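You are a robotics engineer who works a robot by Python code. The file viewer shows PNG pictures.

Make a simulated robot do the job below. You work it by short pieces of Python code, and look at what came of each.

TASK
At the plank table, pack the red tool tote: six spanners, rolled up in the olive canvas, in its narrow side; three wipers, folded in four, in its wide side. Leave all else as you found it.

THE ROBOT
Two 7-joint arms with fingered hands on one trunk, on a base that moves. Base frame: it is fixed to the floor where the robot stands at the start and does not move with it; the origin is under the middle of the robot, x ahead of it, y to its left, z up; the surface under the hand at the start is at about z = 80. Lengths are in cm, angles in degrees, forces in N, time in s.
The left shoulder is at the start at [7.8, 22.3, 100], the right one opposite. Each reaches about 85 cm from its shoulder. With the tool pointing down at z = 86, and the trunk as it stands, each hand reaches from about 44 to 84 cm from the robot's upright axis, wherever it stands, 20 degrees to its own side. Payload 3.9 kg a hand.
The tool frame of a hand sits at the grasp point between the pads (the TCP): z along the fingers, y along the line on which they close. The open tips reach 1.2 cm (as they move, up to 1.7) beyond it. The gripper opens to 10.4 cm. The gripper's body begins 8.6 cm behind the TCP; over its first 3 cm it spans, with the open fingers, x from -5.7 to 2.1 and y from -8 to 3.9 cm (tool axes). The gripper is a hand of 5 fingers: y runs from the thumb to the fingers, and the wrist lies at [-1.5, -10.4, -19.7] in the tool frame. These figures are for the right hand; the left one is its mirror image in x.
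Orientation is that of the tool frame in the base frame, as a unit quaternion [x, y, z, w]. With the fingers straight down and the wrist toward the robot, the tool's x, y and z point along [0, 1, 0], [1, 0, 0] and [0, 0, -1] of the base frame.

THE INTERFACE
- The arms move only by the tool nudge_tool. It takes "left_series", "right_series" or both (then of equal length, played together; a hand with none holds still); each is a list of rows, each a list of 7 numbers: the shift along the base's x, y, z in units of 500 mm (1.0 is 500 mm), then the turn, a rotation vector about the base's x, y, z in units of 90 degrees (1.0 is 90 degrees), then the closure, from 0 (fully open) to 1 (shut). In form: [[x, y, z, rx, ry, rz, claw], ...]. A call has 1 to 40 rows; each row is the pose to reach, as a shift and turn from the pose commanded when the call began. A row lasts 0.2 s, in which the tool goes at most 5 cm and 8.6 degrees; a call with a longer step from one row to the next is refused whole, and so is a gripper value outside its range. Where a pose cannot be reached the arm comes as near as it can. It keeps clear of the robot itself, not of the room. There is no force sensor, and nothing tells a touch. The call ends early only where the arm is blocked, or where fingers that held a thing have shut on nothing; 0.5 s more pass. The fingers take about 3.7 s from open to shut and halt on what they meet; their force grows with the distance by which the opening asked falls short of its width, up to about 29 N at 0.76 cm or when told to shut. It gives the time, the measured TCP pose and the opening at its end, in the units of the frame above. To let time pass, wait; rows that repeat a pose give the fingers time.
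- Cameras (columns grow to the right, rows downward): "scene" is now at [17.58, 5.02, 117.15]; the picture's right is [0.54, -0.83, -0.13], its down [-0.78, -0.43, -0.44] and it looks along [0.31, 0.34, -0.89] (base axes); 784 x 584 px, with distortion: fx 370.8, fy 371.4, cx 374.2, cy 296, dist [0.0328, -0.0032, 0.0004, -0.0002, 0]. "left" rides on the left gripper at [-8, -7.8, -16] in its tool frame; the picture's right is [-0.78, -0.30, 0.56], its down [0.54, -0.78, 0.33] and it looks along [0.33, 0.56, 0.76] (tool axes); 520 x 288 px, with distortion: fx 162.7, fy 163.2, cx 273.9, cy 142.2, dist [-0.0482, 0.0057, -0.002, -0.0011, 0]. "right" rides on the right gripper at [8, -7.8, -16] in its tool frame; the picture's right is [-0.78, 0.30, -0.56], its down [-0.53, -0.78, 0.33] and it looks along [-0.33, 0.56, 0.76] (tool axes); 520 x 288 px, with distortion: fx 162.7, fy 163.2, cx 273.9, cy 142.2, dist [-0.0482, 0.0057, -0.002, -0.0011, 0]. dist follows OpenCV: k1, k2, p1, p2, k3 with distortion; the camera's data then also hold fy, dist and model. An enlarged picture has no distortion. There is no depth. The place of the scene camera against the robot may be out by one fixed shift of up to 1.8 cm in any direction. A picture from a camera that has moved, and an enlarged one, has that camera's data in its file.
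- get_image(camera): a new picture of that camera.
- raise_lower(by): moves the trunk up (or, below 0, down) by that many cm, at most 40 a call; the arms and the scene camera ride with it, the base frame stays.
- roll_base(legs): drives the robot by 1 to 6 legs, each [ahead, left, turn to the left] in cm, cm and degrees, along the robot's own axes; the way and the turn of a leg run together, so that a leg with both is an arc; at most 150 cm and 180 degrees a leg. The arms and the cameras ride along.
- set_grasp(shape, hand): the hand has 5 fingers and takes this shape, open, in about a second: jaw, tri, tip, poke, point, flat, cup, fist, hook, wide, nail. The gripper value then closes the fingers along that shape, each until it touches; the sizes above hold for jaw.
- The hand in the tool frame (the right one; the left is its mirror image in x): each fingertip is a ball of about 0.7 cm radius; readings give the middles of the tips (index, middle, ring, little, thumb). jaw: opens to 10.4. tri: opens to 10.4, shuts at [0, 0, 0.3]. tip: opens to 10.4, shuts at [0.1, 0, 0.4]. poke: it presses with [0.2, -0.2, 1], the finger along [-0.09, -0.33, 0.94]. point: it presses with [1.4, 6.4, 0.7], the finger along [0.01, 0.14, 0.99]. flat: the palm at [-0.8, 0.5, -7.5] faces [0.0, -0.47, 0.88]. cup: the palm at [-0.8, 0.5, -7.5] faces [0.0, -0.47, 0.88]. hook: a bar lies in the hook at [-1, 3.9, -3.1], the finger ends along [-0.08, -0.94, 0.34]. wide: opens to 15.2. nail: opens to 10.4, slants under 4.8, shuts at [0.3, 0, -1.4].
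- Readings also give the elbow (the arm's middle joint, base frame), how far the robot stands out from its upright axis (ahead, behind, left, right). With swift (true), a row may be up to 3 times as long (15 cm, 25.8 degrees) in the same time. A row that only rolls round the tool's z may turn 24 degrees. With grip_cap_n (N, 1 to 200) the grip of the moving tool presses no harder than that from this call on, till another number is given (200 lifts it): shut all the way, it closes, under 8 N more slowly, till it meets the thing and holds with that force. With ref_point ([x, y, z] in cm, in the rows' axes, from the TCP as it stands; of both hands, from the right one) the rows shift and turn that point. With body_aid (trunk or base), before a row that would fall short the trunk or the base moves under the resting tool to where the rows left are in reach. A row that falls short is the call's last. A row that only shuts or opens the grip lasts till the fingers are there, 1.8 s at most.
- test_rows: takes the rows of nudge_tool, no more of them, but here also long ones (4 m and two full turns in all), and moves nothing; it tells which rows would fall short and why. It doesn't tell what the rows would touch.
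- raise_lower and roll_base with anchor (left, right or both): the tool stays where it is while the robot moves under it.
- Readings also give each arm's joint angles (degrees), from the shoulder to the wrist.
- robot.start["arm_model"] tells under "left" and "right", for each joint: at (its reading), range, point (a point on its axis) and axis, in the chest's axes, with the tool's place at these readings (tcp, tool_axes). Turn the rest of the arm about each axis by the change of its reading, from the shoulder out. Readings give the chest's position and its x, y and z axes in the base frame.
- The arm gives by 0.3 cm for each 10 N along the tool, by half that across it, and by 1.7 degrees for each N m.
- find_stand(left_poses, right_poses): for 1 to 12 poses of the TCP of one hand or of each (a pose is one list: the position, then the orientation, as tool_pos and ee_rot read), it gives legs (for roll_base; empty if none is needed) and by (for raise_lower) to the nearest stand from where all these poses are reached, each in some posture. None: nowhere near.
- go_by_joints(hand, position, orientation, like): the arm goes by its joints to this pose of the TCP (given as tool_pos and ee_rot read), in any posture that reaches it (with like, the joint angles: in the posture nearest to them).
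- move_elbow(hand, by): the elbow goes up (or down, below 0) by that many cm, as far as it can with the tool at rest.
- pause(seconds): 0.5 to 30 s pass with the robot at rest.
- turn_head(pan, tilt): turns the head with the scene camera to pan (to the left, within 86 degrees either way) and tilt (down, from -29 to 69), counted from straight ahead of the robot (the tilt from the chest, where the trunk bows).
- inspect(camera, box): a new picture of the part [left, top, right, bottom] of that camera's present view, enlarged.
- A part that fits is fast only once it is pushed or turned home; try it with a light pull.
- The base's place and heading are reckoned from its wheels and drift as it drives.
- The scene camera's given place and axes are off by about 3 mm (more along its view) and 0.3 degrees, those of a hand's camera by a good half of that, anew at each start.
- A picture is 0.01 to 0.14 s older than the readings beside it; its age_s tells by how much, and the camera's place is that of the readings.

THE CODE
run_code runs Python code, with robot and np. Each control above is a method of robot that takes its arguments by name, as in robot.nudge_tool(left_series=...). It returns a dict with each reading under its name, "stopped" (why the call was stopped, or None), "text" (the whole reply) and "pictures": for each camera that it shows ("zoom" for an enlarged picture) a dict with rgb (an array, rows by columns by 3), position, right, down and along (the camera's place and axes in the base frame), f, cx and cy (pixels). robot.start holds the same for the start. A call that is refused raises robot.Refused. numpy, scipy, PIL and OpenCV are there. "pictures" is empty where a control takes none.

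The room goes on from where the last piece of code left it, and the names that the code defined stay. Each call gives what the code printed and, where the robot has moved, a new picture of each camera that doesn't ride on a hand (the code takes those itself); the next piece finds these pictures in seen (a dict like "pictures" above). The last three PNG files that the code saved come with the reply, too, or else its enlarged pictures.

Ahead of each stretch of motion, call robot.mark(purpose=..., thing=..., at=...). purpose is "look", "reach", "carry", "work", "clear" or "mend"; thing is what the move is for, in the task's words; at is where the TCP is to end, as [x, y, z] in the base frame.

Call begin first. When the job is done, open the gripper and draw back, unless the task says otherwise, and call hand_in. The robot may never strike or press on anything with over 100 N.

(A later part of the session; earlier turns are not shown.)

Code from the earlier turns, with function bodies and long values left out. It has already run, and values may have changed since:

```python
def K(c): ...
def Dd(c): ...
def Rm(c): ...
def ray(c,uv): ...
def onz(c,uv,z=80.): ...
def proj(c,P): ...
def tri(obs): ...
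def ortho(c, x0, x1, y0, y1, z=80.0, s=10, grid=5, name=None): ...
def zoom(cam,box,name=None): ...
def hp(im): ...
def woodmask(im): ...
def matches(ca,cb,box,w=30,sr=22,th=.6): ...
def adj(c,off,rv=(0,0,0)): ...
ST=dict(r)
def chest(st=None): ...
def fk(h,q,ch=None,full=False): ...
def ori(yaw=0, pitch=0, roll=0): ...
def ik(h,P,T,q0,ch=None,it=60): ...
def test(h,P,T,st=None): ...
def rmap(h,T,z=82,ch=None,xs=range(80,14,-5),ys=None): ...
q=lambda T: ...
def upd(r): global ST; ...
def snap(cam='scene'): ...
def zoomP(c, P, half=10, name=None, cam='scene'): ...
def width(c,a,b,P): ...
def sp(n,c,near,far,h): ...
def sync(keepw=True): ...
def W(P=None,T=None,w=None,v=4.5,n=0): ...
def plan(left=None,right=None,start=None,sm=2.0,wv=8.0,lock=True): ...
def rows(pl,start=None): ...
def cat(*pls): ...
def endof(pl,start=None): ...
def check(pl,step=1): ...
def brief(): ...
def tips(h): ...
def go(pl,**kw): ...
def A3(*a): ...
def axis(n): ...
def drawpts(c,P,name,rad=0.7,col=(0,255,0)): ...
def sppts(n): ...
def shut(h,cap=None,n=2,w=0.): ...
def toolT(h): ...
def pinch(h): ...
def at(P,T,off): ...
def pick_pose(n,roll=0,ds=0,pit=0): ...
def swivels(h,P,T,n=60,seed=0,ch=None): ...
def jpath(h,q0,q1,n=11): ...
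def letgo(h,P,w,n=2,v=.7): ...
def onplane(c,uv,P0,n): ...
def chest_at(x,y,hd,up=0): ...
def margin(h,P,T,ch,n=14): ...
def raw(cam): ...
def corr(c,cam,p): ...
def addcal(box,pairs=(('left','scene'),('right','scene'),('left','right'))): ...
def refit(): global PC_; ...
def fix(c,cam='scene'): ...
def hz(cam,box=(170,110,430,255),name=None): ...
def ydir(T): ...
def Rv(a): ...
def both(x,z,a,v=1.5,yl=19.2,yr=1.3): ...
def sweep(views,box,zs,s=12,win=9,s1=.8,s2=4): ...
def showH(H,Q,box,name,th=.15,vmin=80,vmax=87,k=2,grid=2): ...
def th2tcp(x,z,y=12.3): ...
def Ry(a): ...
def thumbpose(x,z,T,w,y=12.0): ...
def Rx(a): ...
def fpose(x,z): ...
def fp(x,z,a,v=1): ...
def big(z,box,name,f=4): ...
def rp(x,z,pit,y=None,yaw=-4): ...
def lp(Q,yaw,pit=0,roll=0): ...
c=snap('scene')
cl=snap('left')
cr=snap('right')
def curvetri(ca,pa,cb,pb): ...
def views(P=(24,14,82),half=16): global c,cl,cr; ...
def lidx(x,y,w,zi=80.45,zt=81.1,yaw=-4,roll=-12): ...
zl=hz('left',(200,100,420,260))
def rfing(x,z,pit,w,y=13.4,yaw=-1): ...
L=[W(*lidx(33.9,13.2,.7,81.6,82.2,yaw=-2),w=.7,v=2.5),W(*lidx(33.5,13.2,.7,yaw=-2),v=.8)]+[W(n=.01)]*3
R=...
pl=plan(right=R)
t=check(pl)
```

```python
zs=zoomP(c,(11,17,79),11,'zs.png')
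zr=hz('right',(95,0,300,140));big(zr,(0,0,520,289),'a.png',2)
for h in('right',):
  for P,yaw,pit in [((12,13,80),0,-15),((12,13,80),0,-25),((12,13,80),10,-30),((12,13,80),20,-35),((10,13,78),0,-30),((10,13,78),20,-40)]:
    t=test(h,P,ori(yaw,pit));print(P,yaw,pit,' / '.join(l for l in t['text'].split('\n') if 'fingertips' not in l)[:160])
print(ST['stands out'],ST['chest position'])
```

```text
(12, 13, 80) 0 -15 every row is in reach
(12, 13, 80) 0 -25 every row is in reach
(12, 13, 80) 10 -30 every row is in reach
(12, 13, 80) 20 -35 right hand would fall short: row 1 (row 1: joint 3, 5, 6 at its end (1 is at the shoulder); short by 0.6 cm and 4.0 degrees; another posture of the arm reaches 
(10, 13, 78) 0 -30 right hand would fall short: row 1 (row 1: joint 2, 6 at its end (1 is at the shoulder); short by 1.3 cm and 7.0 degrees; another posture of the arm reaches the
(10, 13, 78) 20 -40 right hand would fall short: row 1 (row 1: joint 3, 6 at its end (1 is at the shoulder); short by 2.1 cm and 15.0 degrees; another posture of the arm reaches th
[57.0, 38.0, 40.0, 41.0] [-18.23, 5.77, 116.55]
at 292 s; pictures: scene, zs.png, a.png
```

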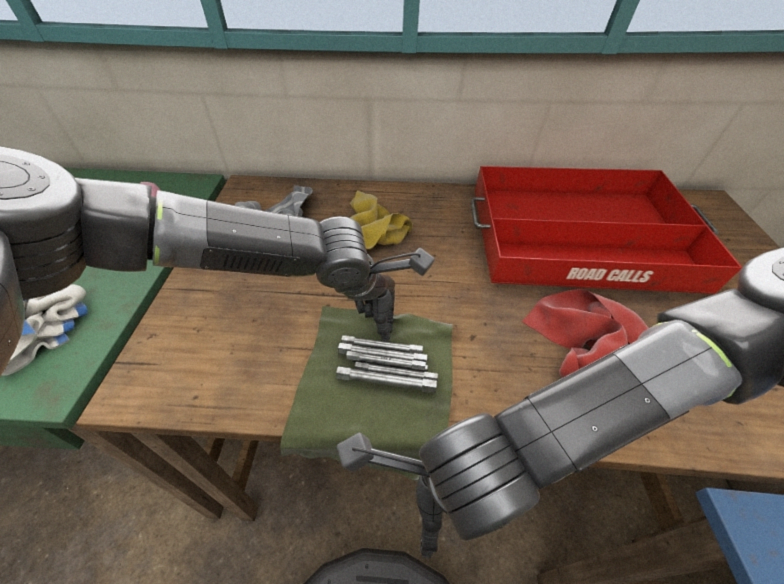

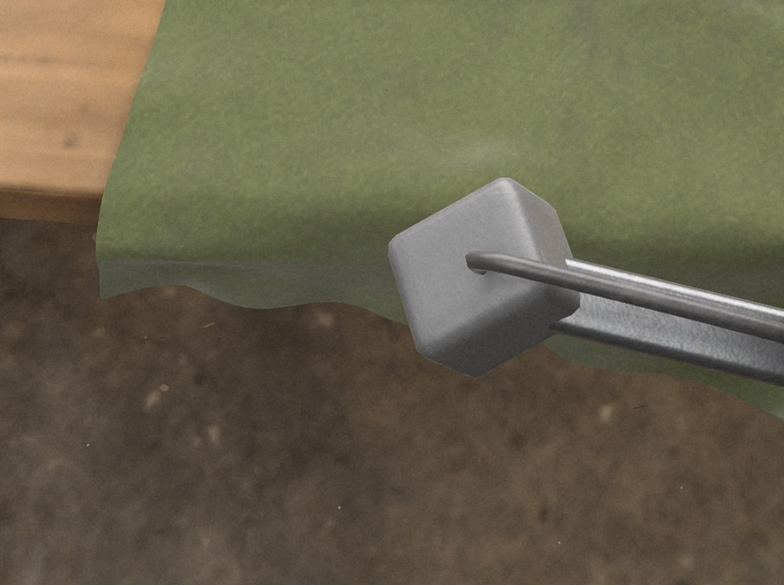

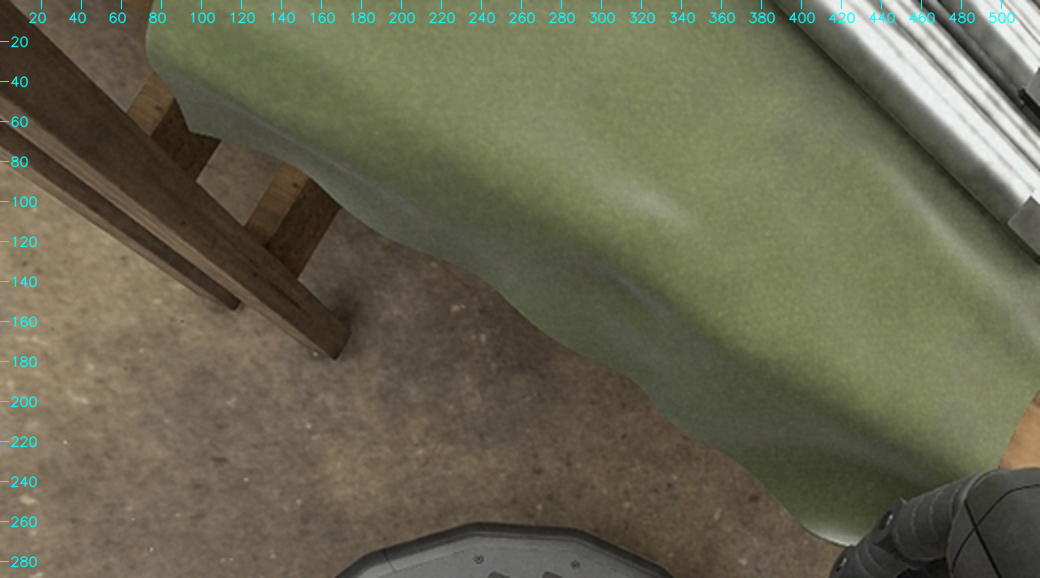

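```python
print(tri([(zr,(93,65)),(zs,(101,298))]))
curvetri(zs,[(101,298),(180,285),(250,308),(330,303),(400,325),(560,355),(680,378),(780,420)],zr,[(93,65),(120,70),(150,83),(190,117),(240,137),(280,172),(320,190),(335,211),(375,235),(400,262),(420,271)])
```

```text
(array([ 9.96, 25.57, 77.21]), [0.010549059058767164, 0.010549059058766803])
(101, 298) [10.  25.6 77.2] 0.01
(180, 285) [ 9.6 22.4 81.2] 0.0
(250, 308) [20.4 29.2 42.6] 0.01
(330, 303) [13.2 20.5 69.9] 0.0
(400, 325) [12.5 17.8 71.6] 0.01
(560, 355) [14.3 13.1 65.8] 0.0
(680, 378) [12.4  8.9 72.2] 0.02
(780, 420) [17.6  5.1 51.9] 0.0
at 292 s; pictures: none, as the robot has not moved
```

```python
L=[W(*lidx(33.5,13.2,w_,80.45,81.05,yaw=-2),w=w_,n=1) for w_ in (1.3,1.9,2.5,3.1,3.6)]
L+=[W(A3(32.0,13.2,83.0),ori(-2,4,-6),w=4.3,v=1.2),W(A3(33.0,13.2,83.2),ori(-2,.5,0),w=6.3,v=1.5)]
pl=plan(left=L);t=check(pl)
if 'every row' in t['text']:
    robot.mark(purpose='work',thing='six spanners pushed along the olive canvas to free its far flap',at=list(pl['left'][-1][0]))
    go(pl);brief()
views();ortho(cl,14,44,-2,28,80.3,28,2,'b.png');z=zoomP(c,(28,14,81),16,'z.png')
```

```text
rows 13 step 1 | every row is in reach
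t 295.2 rows 13 wall 53
left [32.93, 13.22, 83.25] ypr [-1.95  0.4  -0.09] w 6.1 q [95.7, 17.8, -118.3, 99.6, 46.0, -58.1, 94.5] elb [13.5, 40.4, 117.2] err [-0.07  0.02  0.05]
right [5.54, 3.47, 81.19] ypr [-0.86 25.74  0.22] w 5.5 q [82.8, 23.1, -113.1, 136.2, -125.4, 85.2, -53.3] elb [19.7, -23.4, 110.4] err [-0.04  0.17  0.18]
at 295 s; pictures: scene, h.png, b.png, z.png
```

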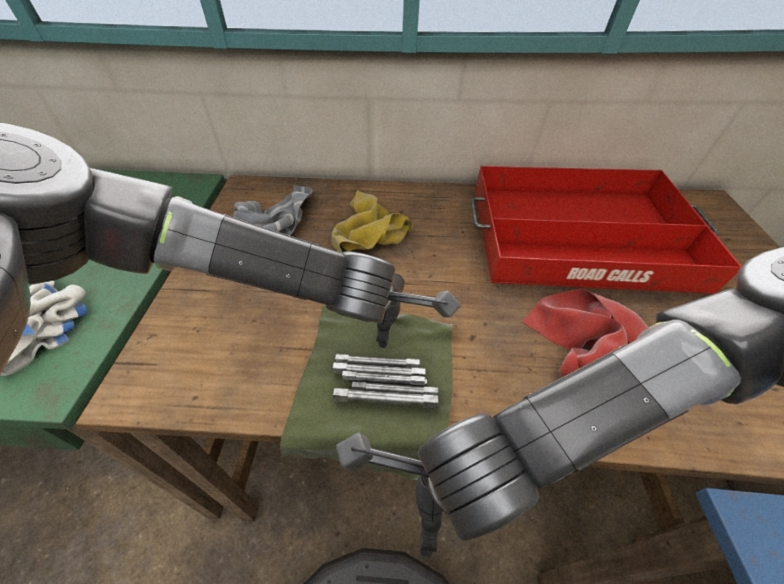

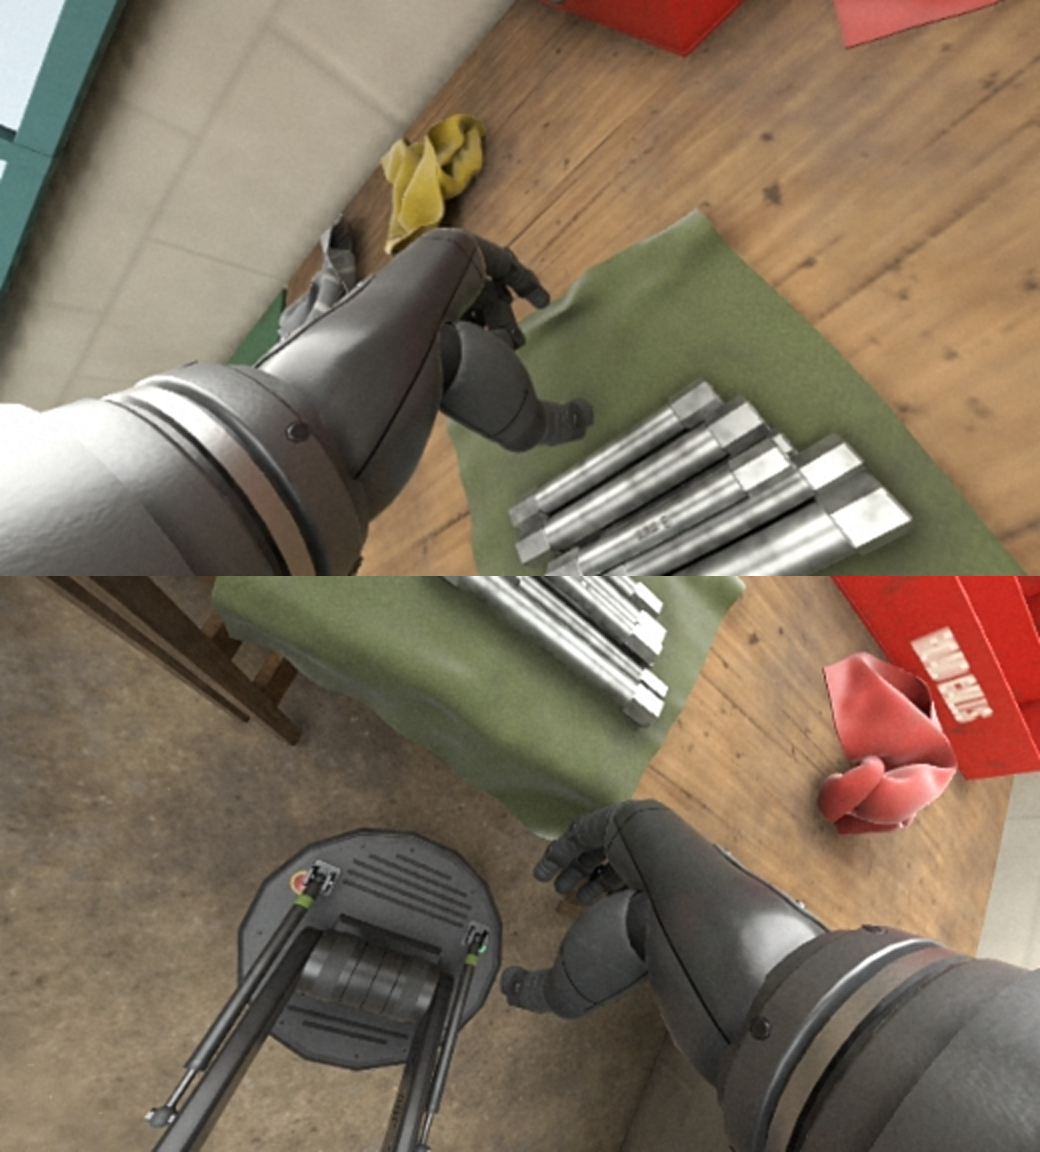

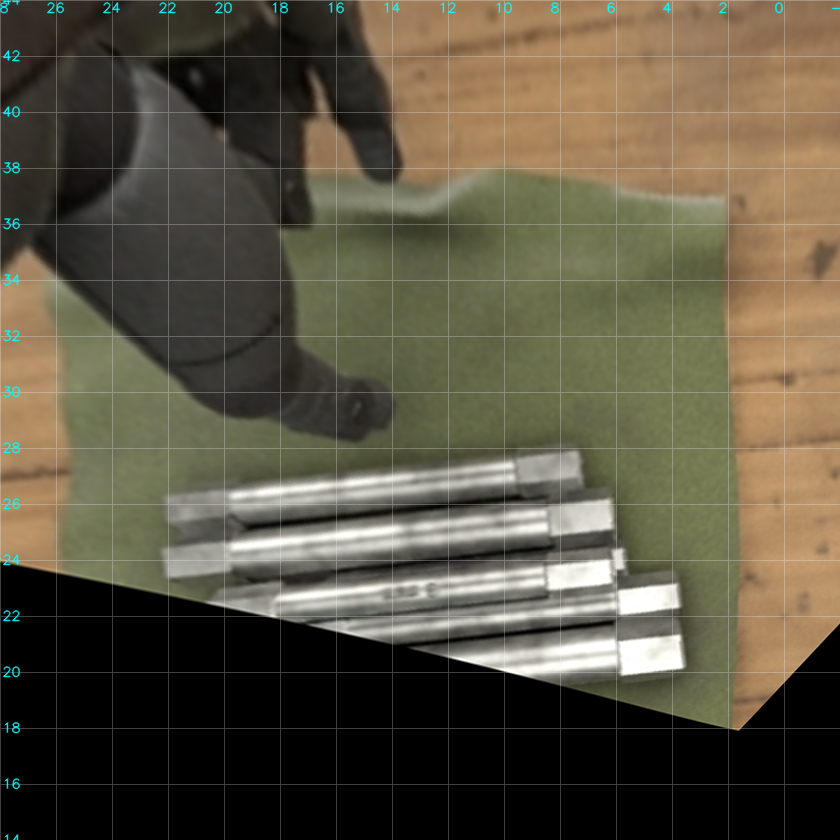

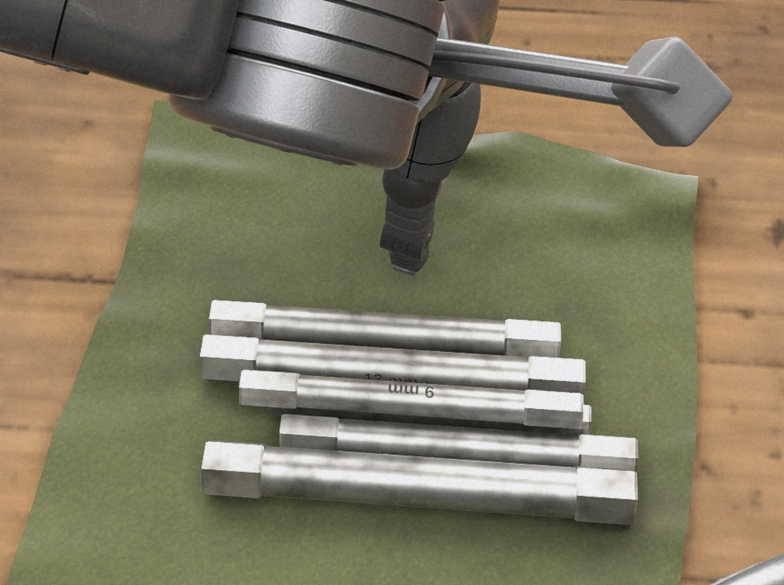

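```python
Tl=ori(1,.5,0)
robot.mark(purpose='work',thing='olive canvas: pinch the far edge',at=[32.8,11.8,80.85])
go(plan(left=[W(A3(32.8,11.8,81.8),Tl,w=6.3,v=1.5),W(A3(32.8,11.8,80.85),Tl,v=.6)]))
print(np.round(tips('left'),2))
shut('left',None,2)
print(np.round(tips('left'),2),ST['left_grip_width'])
views();zl=hz('left',(200,100,420,260));big(zl,(0,0,520,289),'a.png',2);z=zoomP(c,(28,14,81),16,'z.png')
```

```text
t 296.3 rows 5 wall 17
[[36.59 11.88 80.79]
 [32.37 12.71 85.88]
 [32.02 14.31 86.7 ]
 [31.91 15.41 87.37]
 [28.74 11.73 80.93]]
t 301.0 rows 2 wall 59
[[33.43 11.58 80.78]
 [32.45 12.64 86.78]
 [32.11 14.26 87.39]
 [32.01 15.31 88.08]
 [32.15 11.73 80.95]] 0.0
at 301 s; pictures: scene, h.png, a.png, z.png
```

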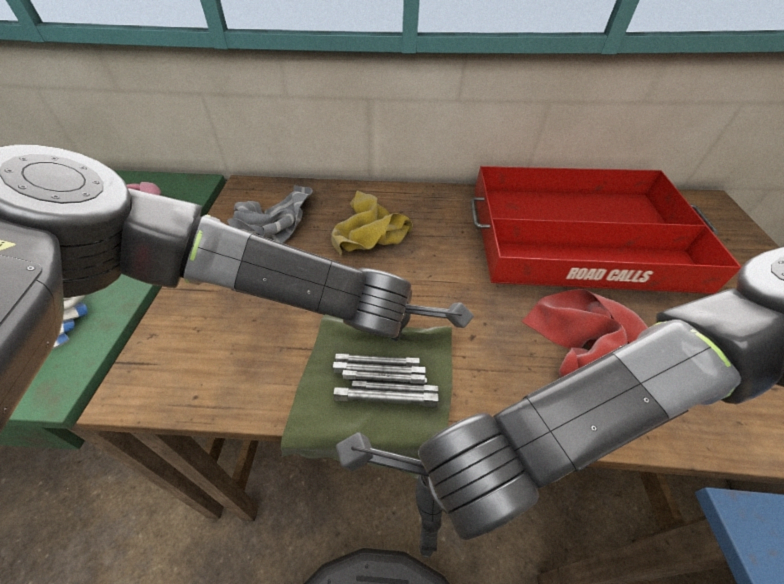

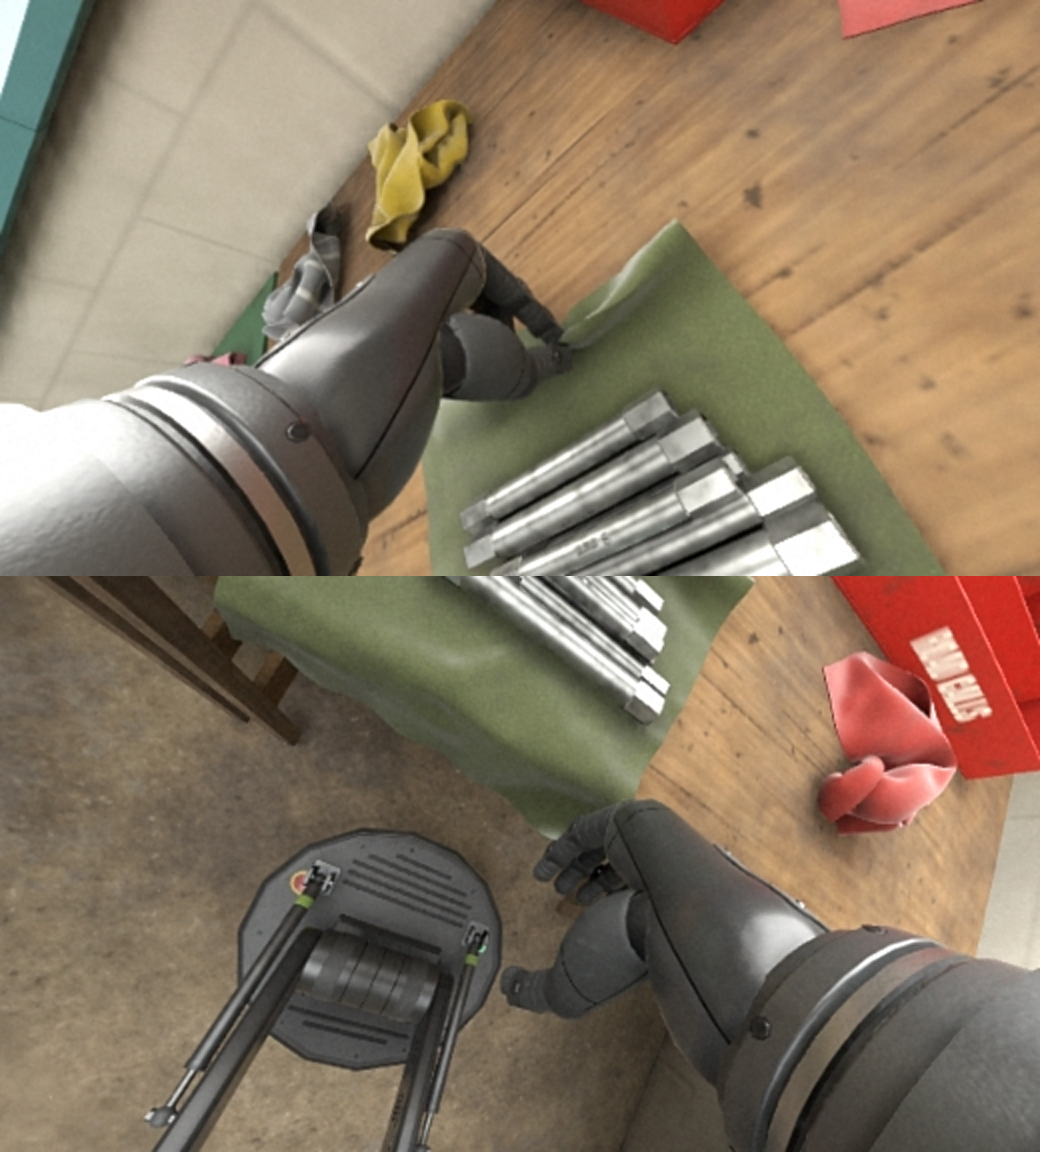

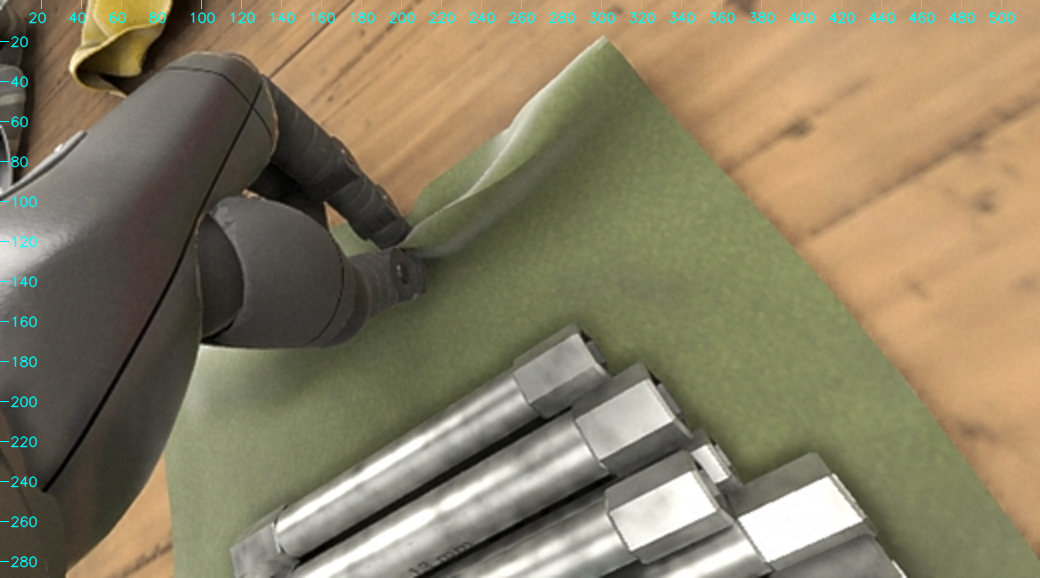

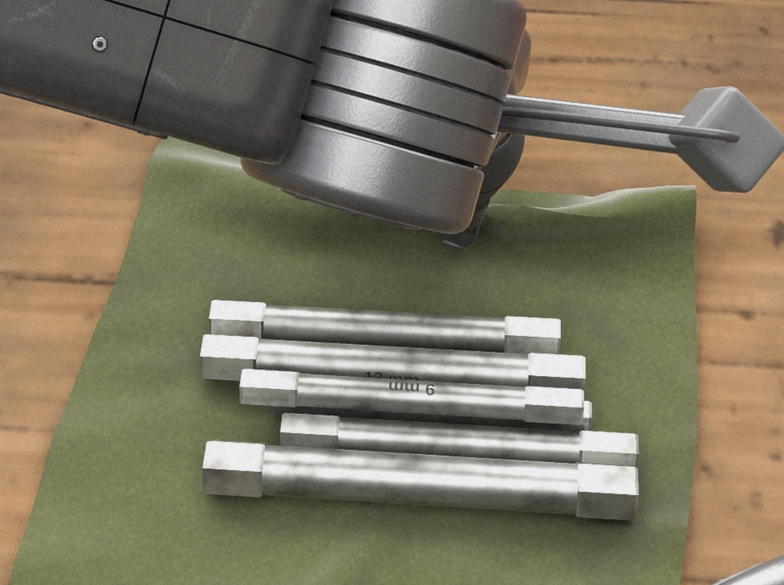

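```python
yy=11.9
L=[W(*lp((33.2,yy,81.3),1,0),v=.7),W(*lp((36.0,yy,81.6),1,0),v=1.1),W(*lp((34.8,yy,83.9),1,0),v=1.5),W(*lp((32.0,yy+.2,85.6),1,2),v=1.5),W(*lp((28.5,yy+.4,85.8),1,4),v=1.3),W(*lp((25.5,yy+.5,85.2),1,6),v=1.0)]
pl=plan(left=L);t=check(pl)
if 'every row' in t['text']:
    robot.mark(purpose='work',thing='olive canvas: fold the far flap over the six spanners',at=list(pl['left'][-1][0]))
    go(pl);brief()
views();zl=hz('left',(200,100,480,288));big(zl,(0,0,520,289),'a.png',2);z=zoomP(c,(25,14,81),18,'z.png')
```

```text
rows 16 step 1 | every row is in reach
t 304.6 rows 16 wall 61
left [25.45, 12.41, 85.62] ypr [ 1.12  6.   -0.27] w 0.0 q [98.3, 19.1, -116.2, 112.4, 51.9, -67.7, 101.1] elb [13.1, 41.1, 119.1] err [-0.09  0.01  0.07]
right [5.55, 3.49, 81.18] ypr [-0.86 25.74  0.22] w 5.5 q [82.4, 23.2, -113.5, 135.7, -126.0, 84.8, -53.5] elb [19.6, -23.4, 110.6] err [-0.03  0.19  0.17]
at 305 s; pictures: scene, h.png, a.png, z.png
```

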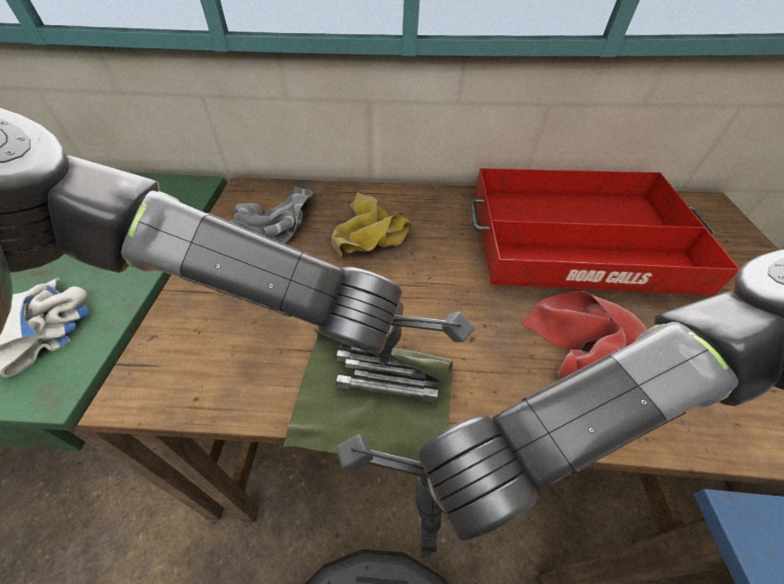

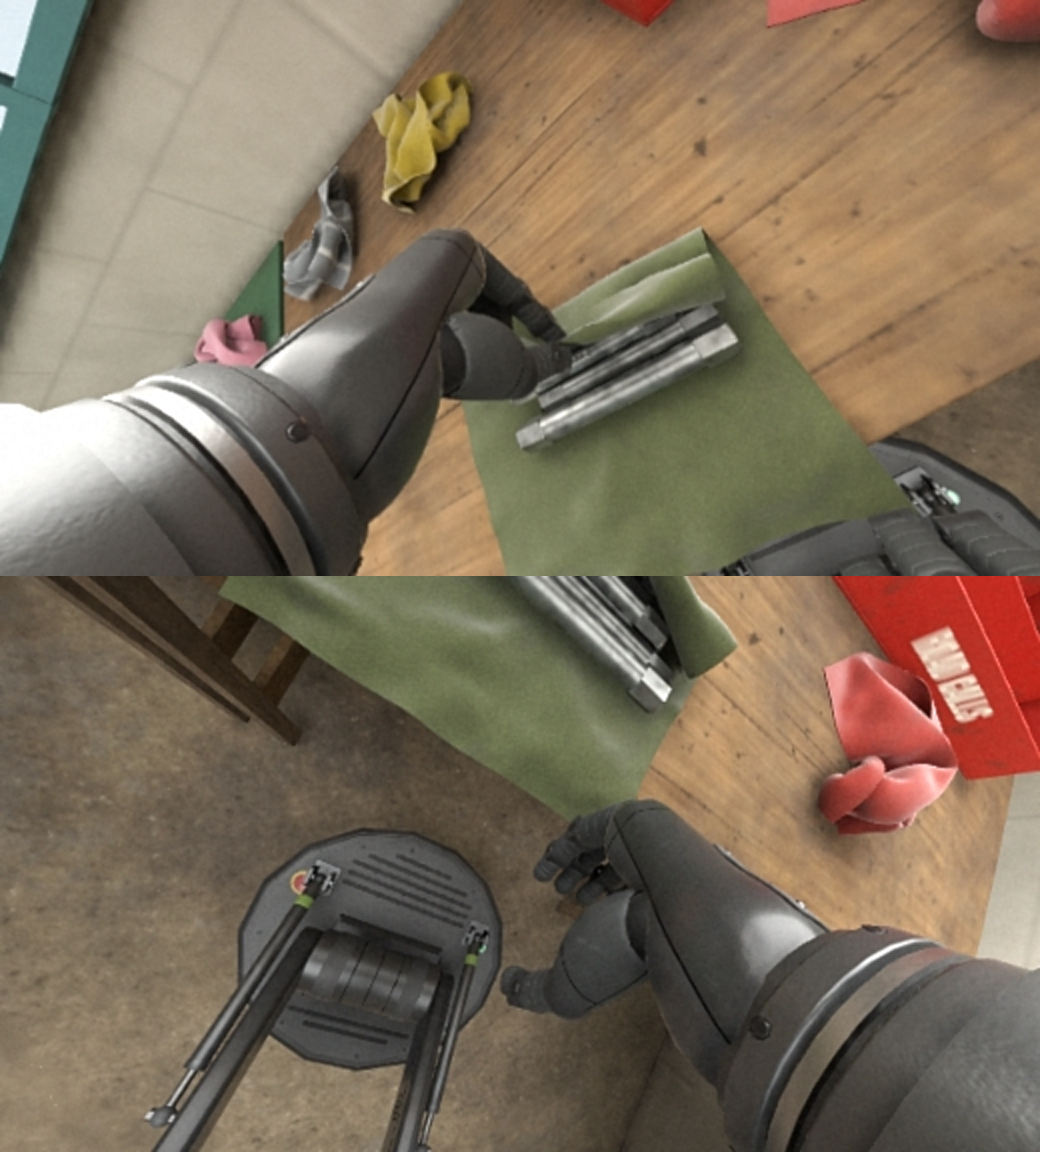

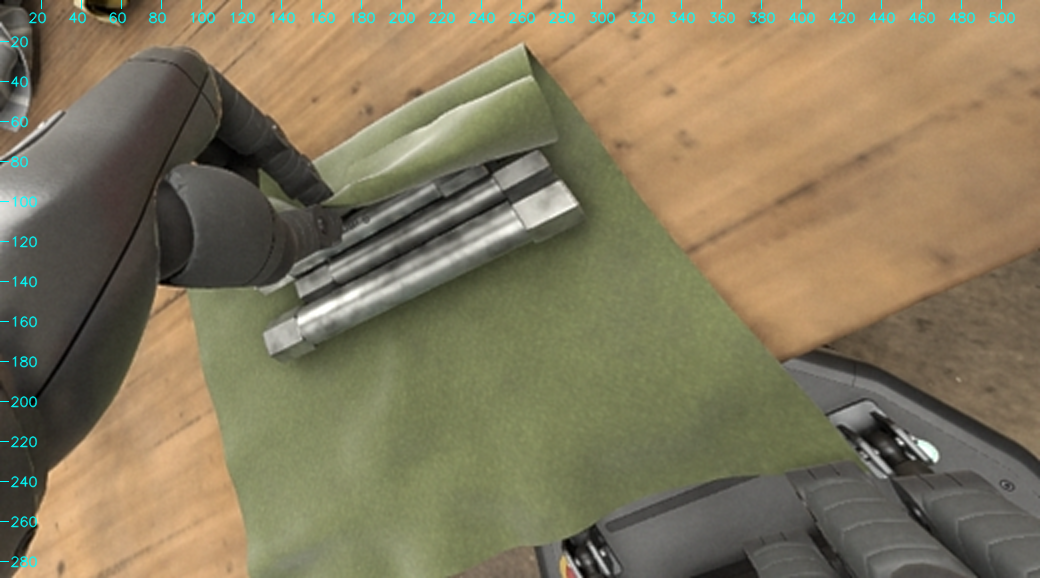

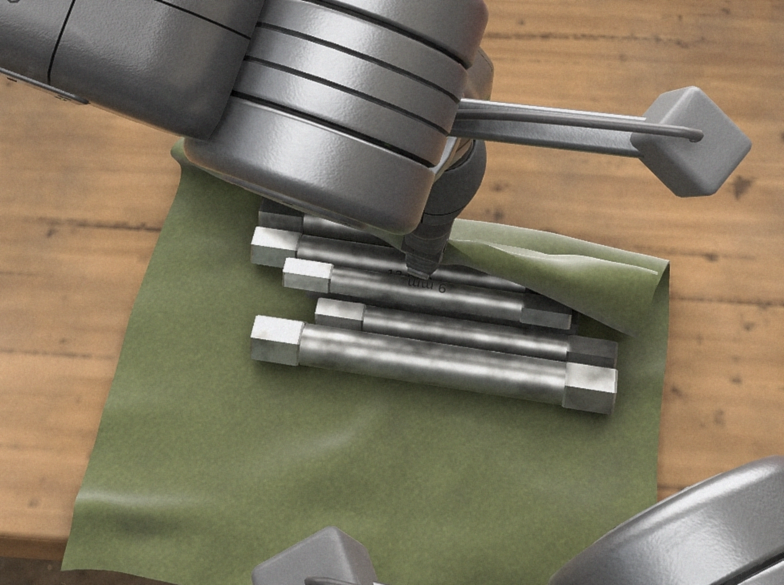

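```python
for nm,l in dict(EL=[(z,(252,342)),(zl,(136,172))],ER=[(z,(617,386)),(zl,(286,99))],BR=[(z,(617,352)),(zl,(273,82))]).items(): print(nm,tri(l))
for nm,uv,zz in [('C',(251,247),81.1),('D',(284,273),81.9),('A',(259,212),81.1),('A',(259,212),82),('corner',(63,570),79.5),('tuck',(630,334),81)]: print(nm,np.round(onz(z,uv,zz),1))
ortho(cl,8,38,-2,28,80.6,28,2,'b.png');z2=zoomP(c,(28,19,82),8,'z.png')
```

```text
EL (array([21.74, 19.91, 80.91]), [0.1422945796960289, 0.14229457969604484])
ER (array([21.91,  3.78, 82.05]), [0.03856794963611185, 0.03856794963611216])
BR (array([23.48,  3.89, 82.1 ]), [0.01801817981184012, 0.018018179811840847])
C [26.3 21.1 81.1]
D [24.7 19.1 81.9]
A [28.3 21.2 81.1]
A [27.7 21.  82. ]
corner [10.9 25.1 79.5]
tuck [25.1  3.3 81. ]
at 305 s; pictures: b.png, z.png
```

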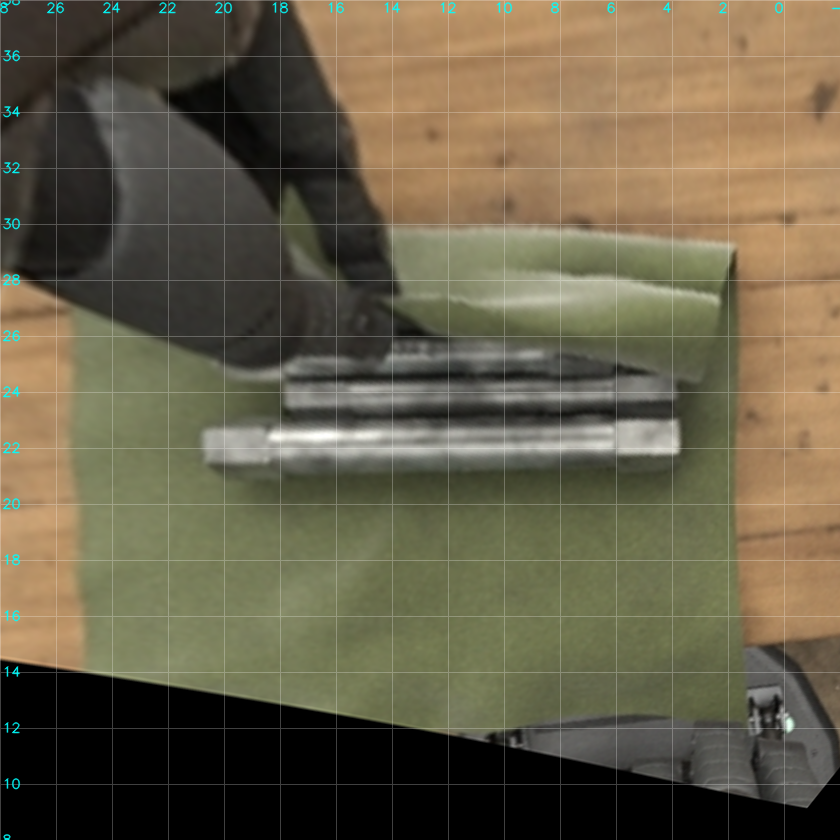

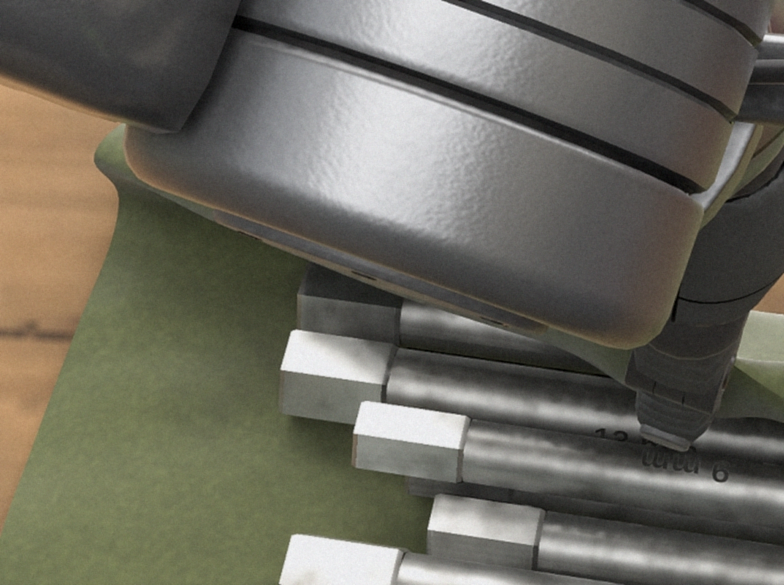

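```python
yy=12.5
L=[W(*lp((28.9,yy,86.4),1,2),v=1.6),W(*lp((28.9,yy,88.2),1,0),v=.7),W(*lp((27.4,yy,88.5),1,0),v=.8),W(*lp((25,yy,87.5),1,2),v=1.0),W(*lp((22.6,yy,85.2),1,5),v=1.0)]
pl=plan(left=L);t=check(pl)
if 'every row' in t['text']:
    robot.mark(purpose='work',thing='olive canvas: draw the far flap tight over the six spanners',at=list(pl['left'][-1][0]))
    go(pl);brief()
views();zl=hz('left',(200,70,480,260));big(zl,(0,0,520,289),'a.png',2);z=zoomP(c,(25,14,81),18,'z.png')
```

```text
rows 15 step 1 | every row is in reach
t 308.0 rows 15 wall 54
left [22.58, 12.46, 85.6] ypr [1.06 4.94 0.13] w 0.0 q [97.9, 19.4, -116.8, 118.5, 48.3, -71.6, 106.4] elb [13.0, 41.3, 118.9] err [-0.05 -0.04  0.05]
right [5.54, 3.47, 81.19] ypr [-0.86 25.74  0.22] w 5.5 q [82.3, 23.2, -113.6, 135.6, -126.1, 84.7, -53.5] elb [19.6, -23.4, 110.6] err [-0.04  0.17  0.18]
at 308 s; pictures: scene, h.png, a.png, z.png
```

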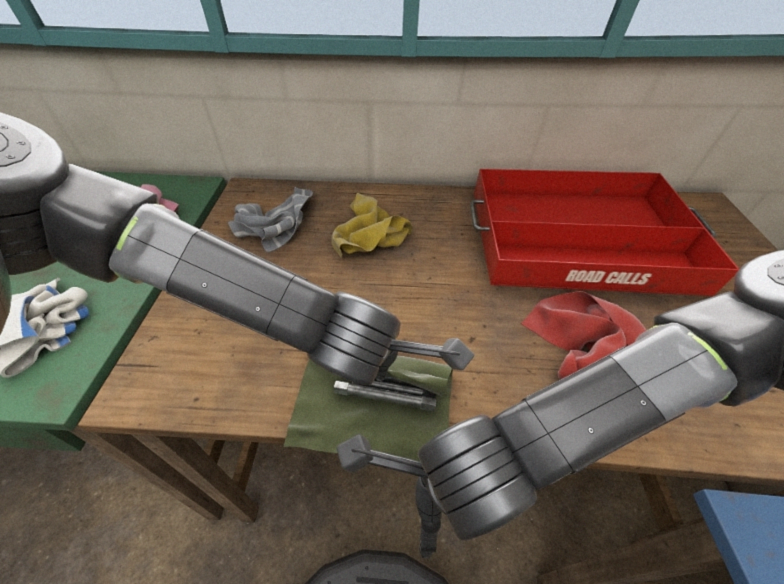

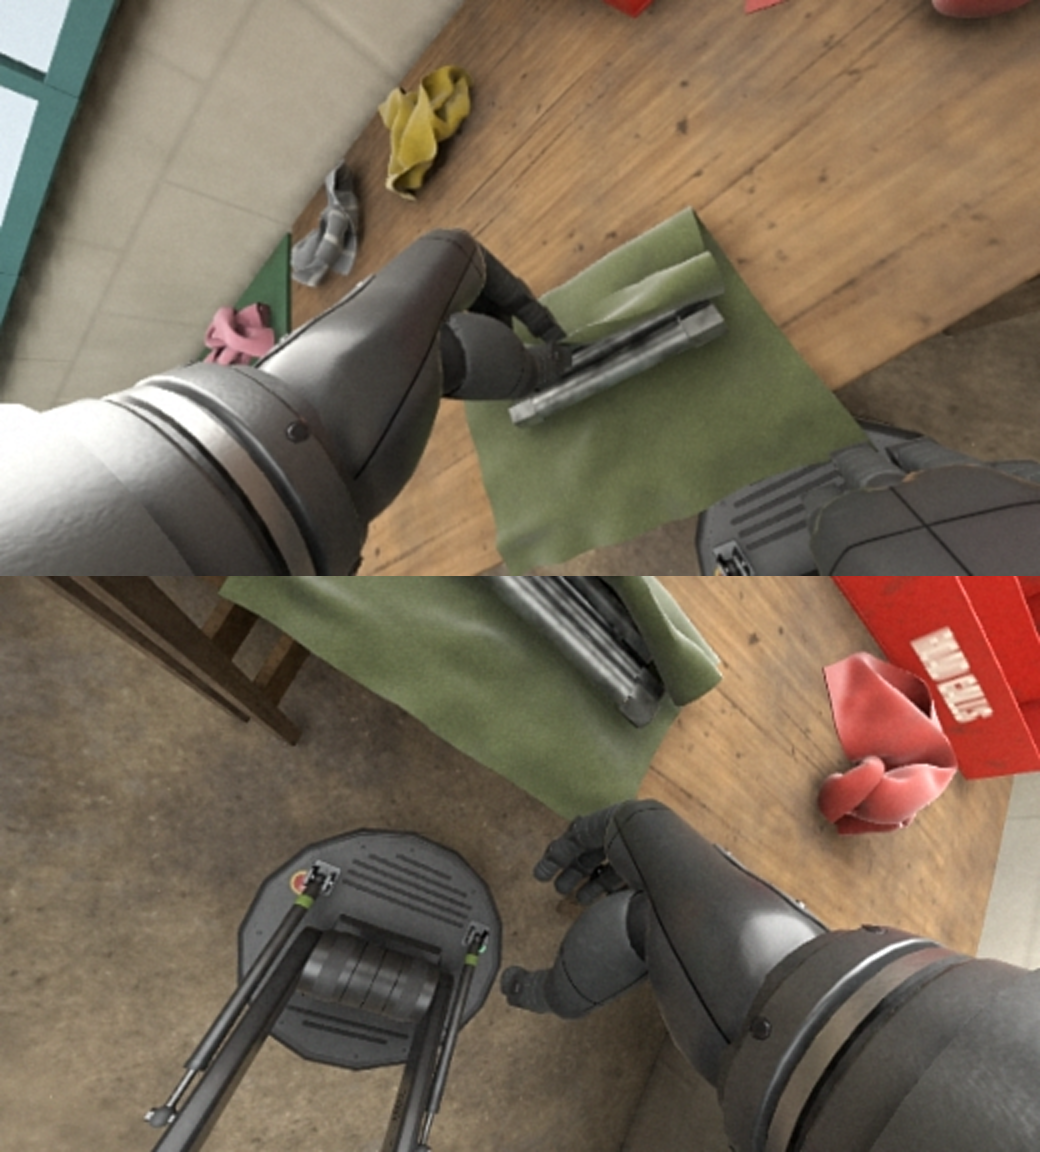

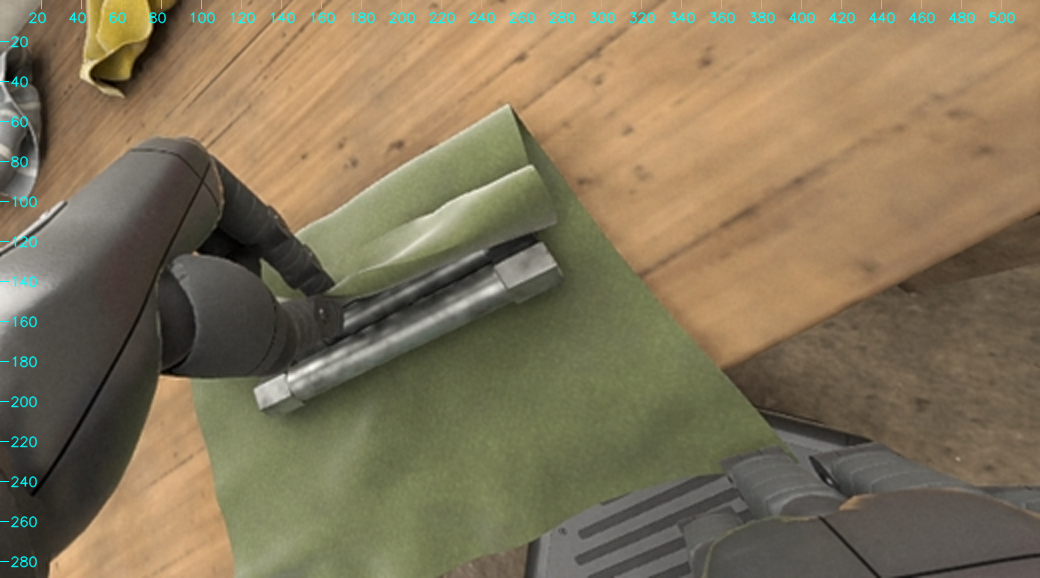

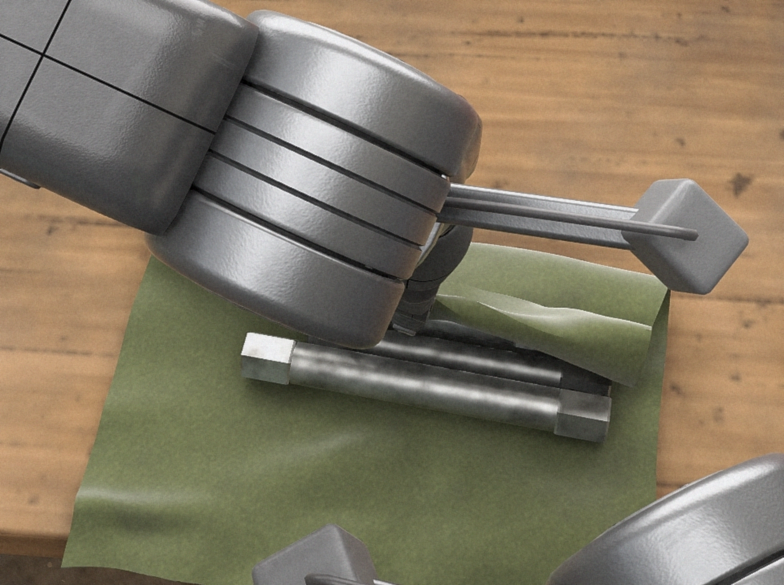

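```python
zr=hz('right',(260,0,390,90));big(zr,(0,0,520,289),'a.png',2)
ortho(cl,8,34,-2,28,81.2,28,2,'b.png');z2=zoomP(c,(23,7,82),6,'z.png')
print(tri([(z,(242,358)),(zl,(131,198))]),tri([(z,(610,418)),(zl,(275,131))]))
```

```text
(array([20.95, 20.17, 80.72]), [0.1995441155057743, 0.1995441155057715]) (array([20.35,  3.98, 81.98]), [0.10404499471692173, 0.10404499471692236])
at 308 s; pictures: a.png, b.png, z.png
```

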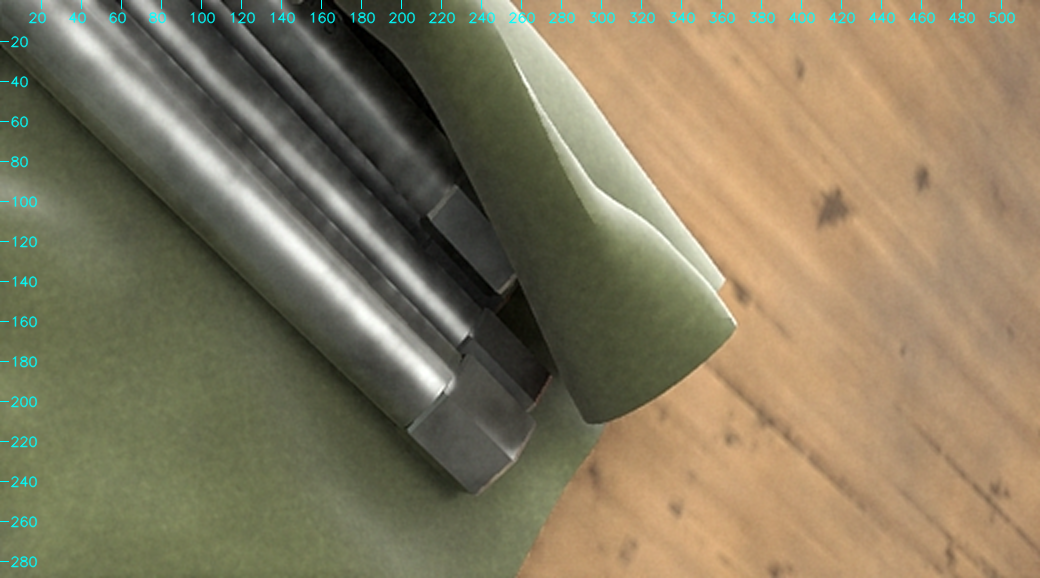

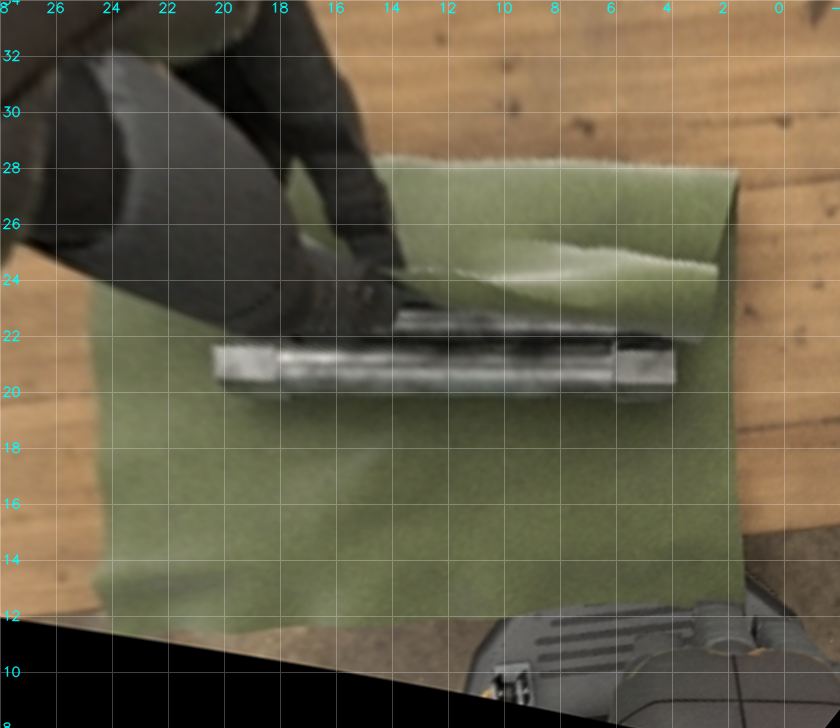

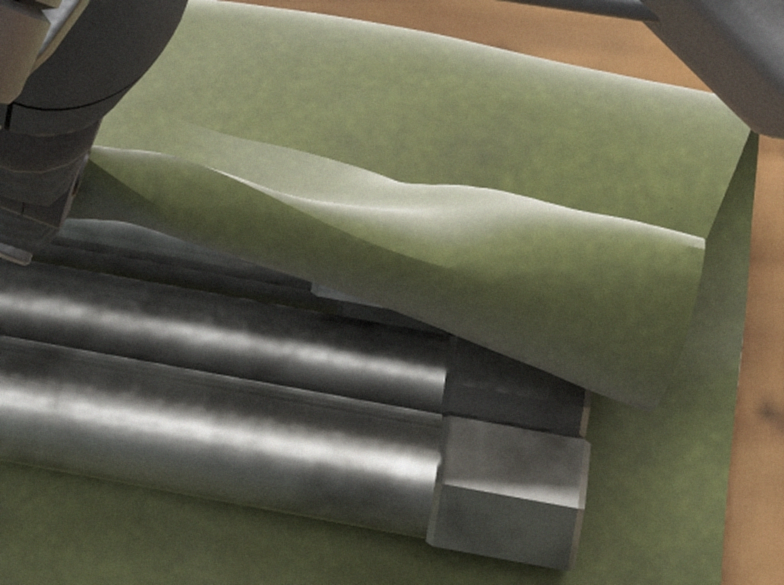

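```python
yy=12.5
L=[W(*lp((26.5,yy,87.2),1,12),v=1.6),W(*lp((29.2,yy,87.6),1,18),v=1.6),W(*lp((29.4,yy,87.8),1,18),n=2),W(*lp((29.6,yy,87.8),1,18),n=3)]
R=[W(*rfing(11,84,12,5.5,8),v=3),W(*rfing(16.5,83,-4,5.5,12.6),v=3),W(*rfing(18.4,81.9,-7,5.5,12.6),v=1.5),W(*rfing(21.4,81.9,-7,5.5,12.6),v=.8)]
pl=plan(left=L,right=R);t=check(pl)
if 'every row' in t['text']:
    robot.mark(purpose='work',thing='six spanners pushed into a tight stack against the flap of the olive canvas',at=list(pl['right'][-1][0]))
    go(pl);brief()
views();zl=hz('left',(200,100,480,288));big(zl,(0,0,520,289),'a.png',2);zr=hz('right',(150,70,330,200));big(zr,(0,0,520,289),'b.png',2)
```

```text
rows 13 step 1 | every row is in reach
t 311.0 rows 13 wall 31
left [29.61, 12.58, 88.13] ypr [ 1.04 17.74 -0.17] w 0.0 q [99.8, 17.1, -111.4, 95.3, 75.4, -64.8, 77.9] elb [13.4, 40.0, 120.2] err [-0.1   0.08 -0.  ]
right [17.83, 13.15, 81.99] ypr [-0.89 -6.89 -0.03] w 5.42 q [87.6, 1.1, -119.5, 117.2, -141.9, 96.7, -45.7] elb [20.5, -10.91, 113.1] err [-0.09  0.24  0.17]
at 311 s; pictures: scene, h.png, a.png, b.png
```

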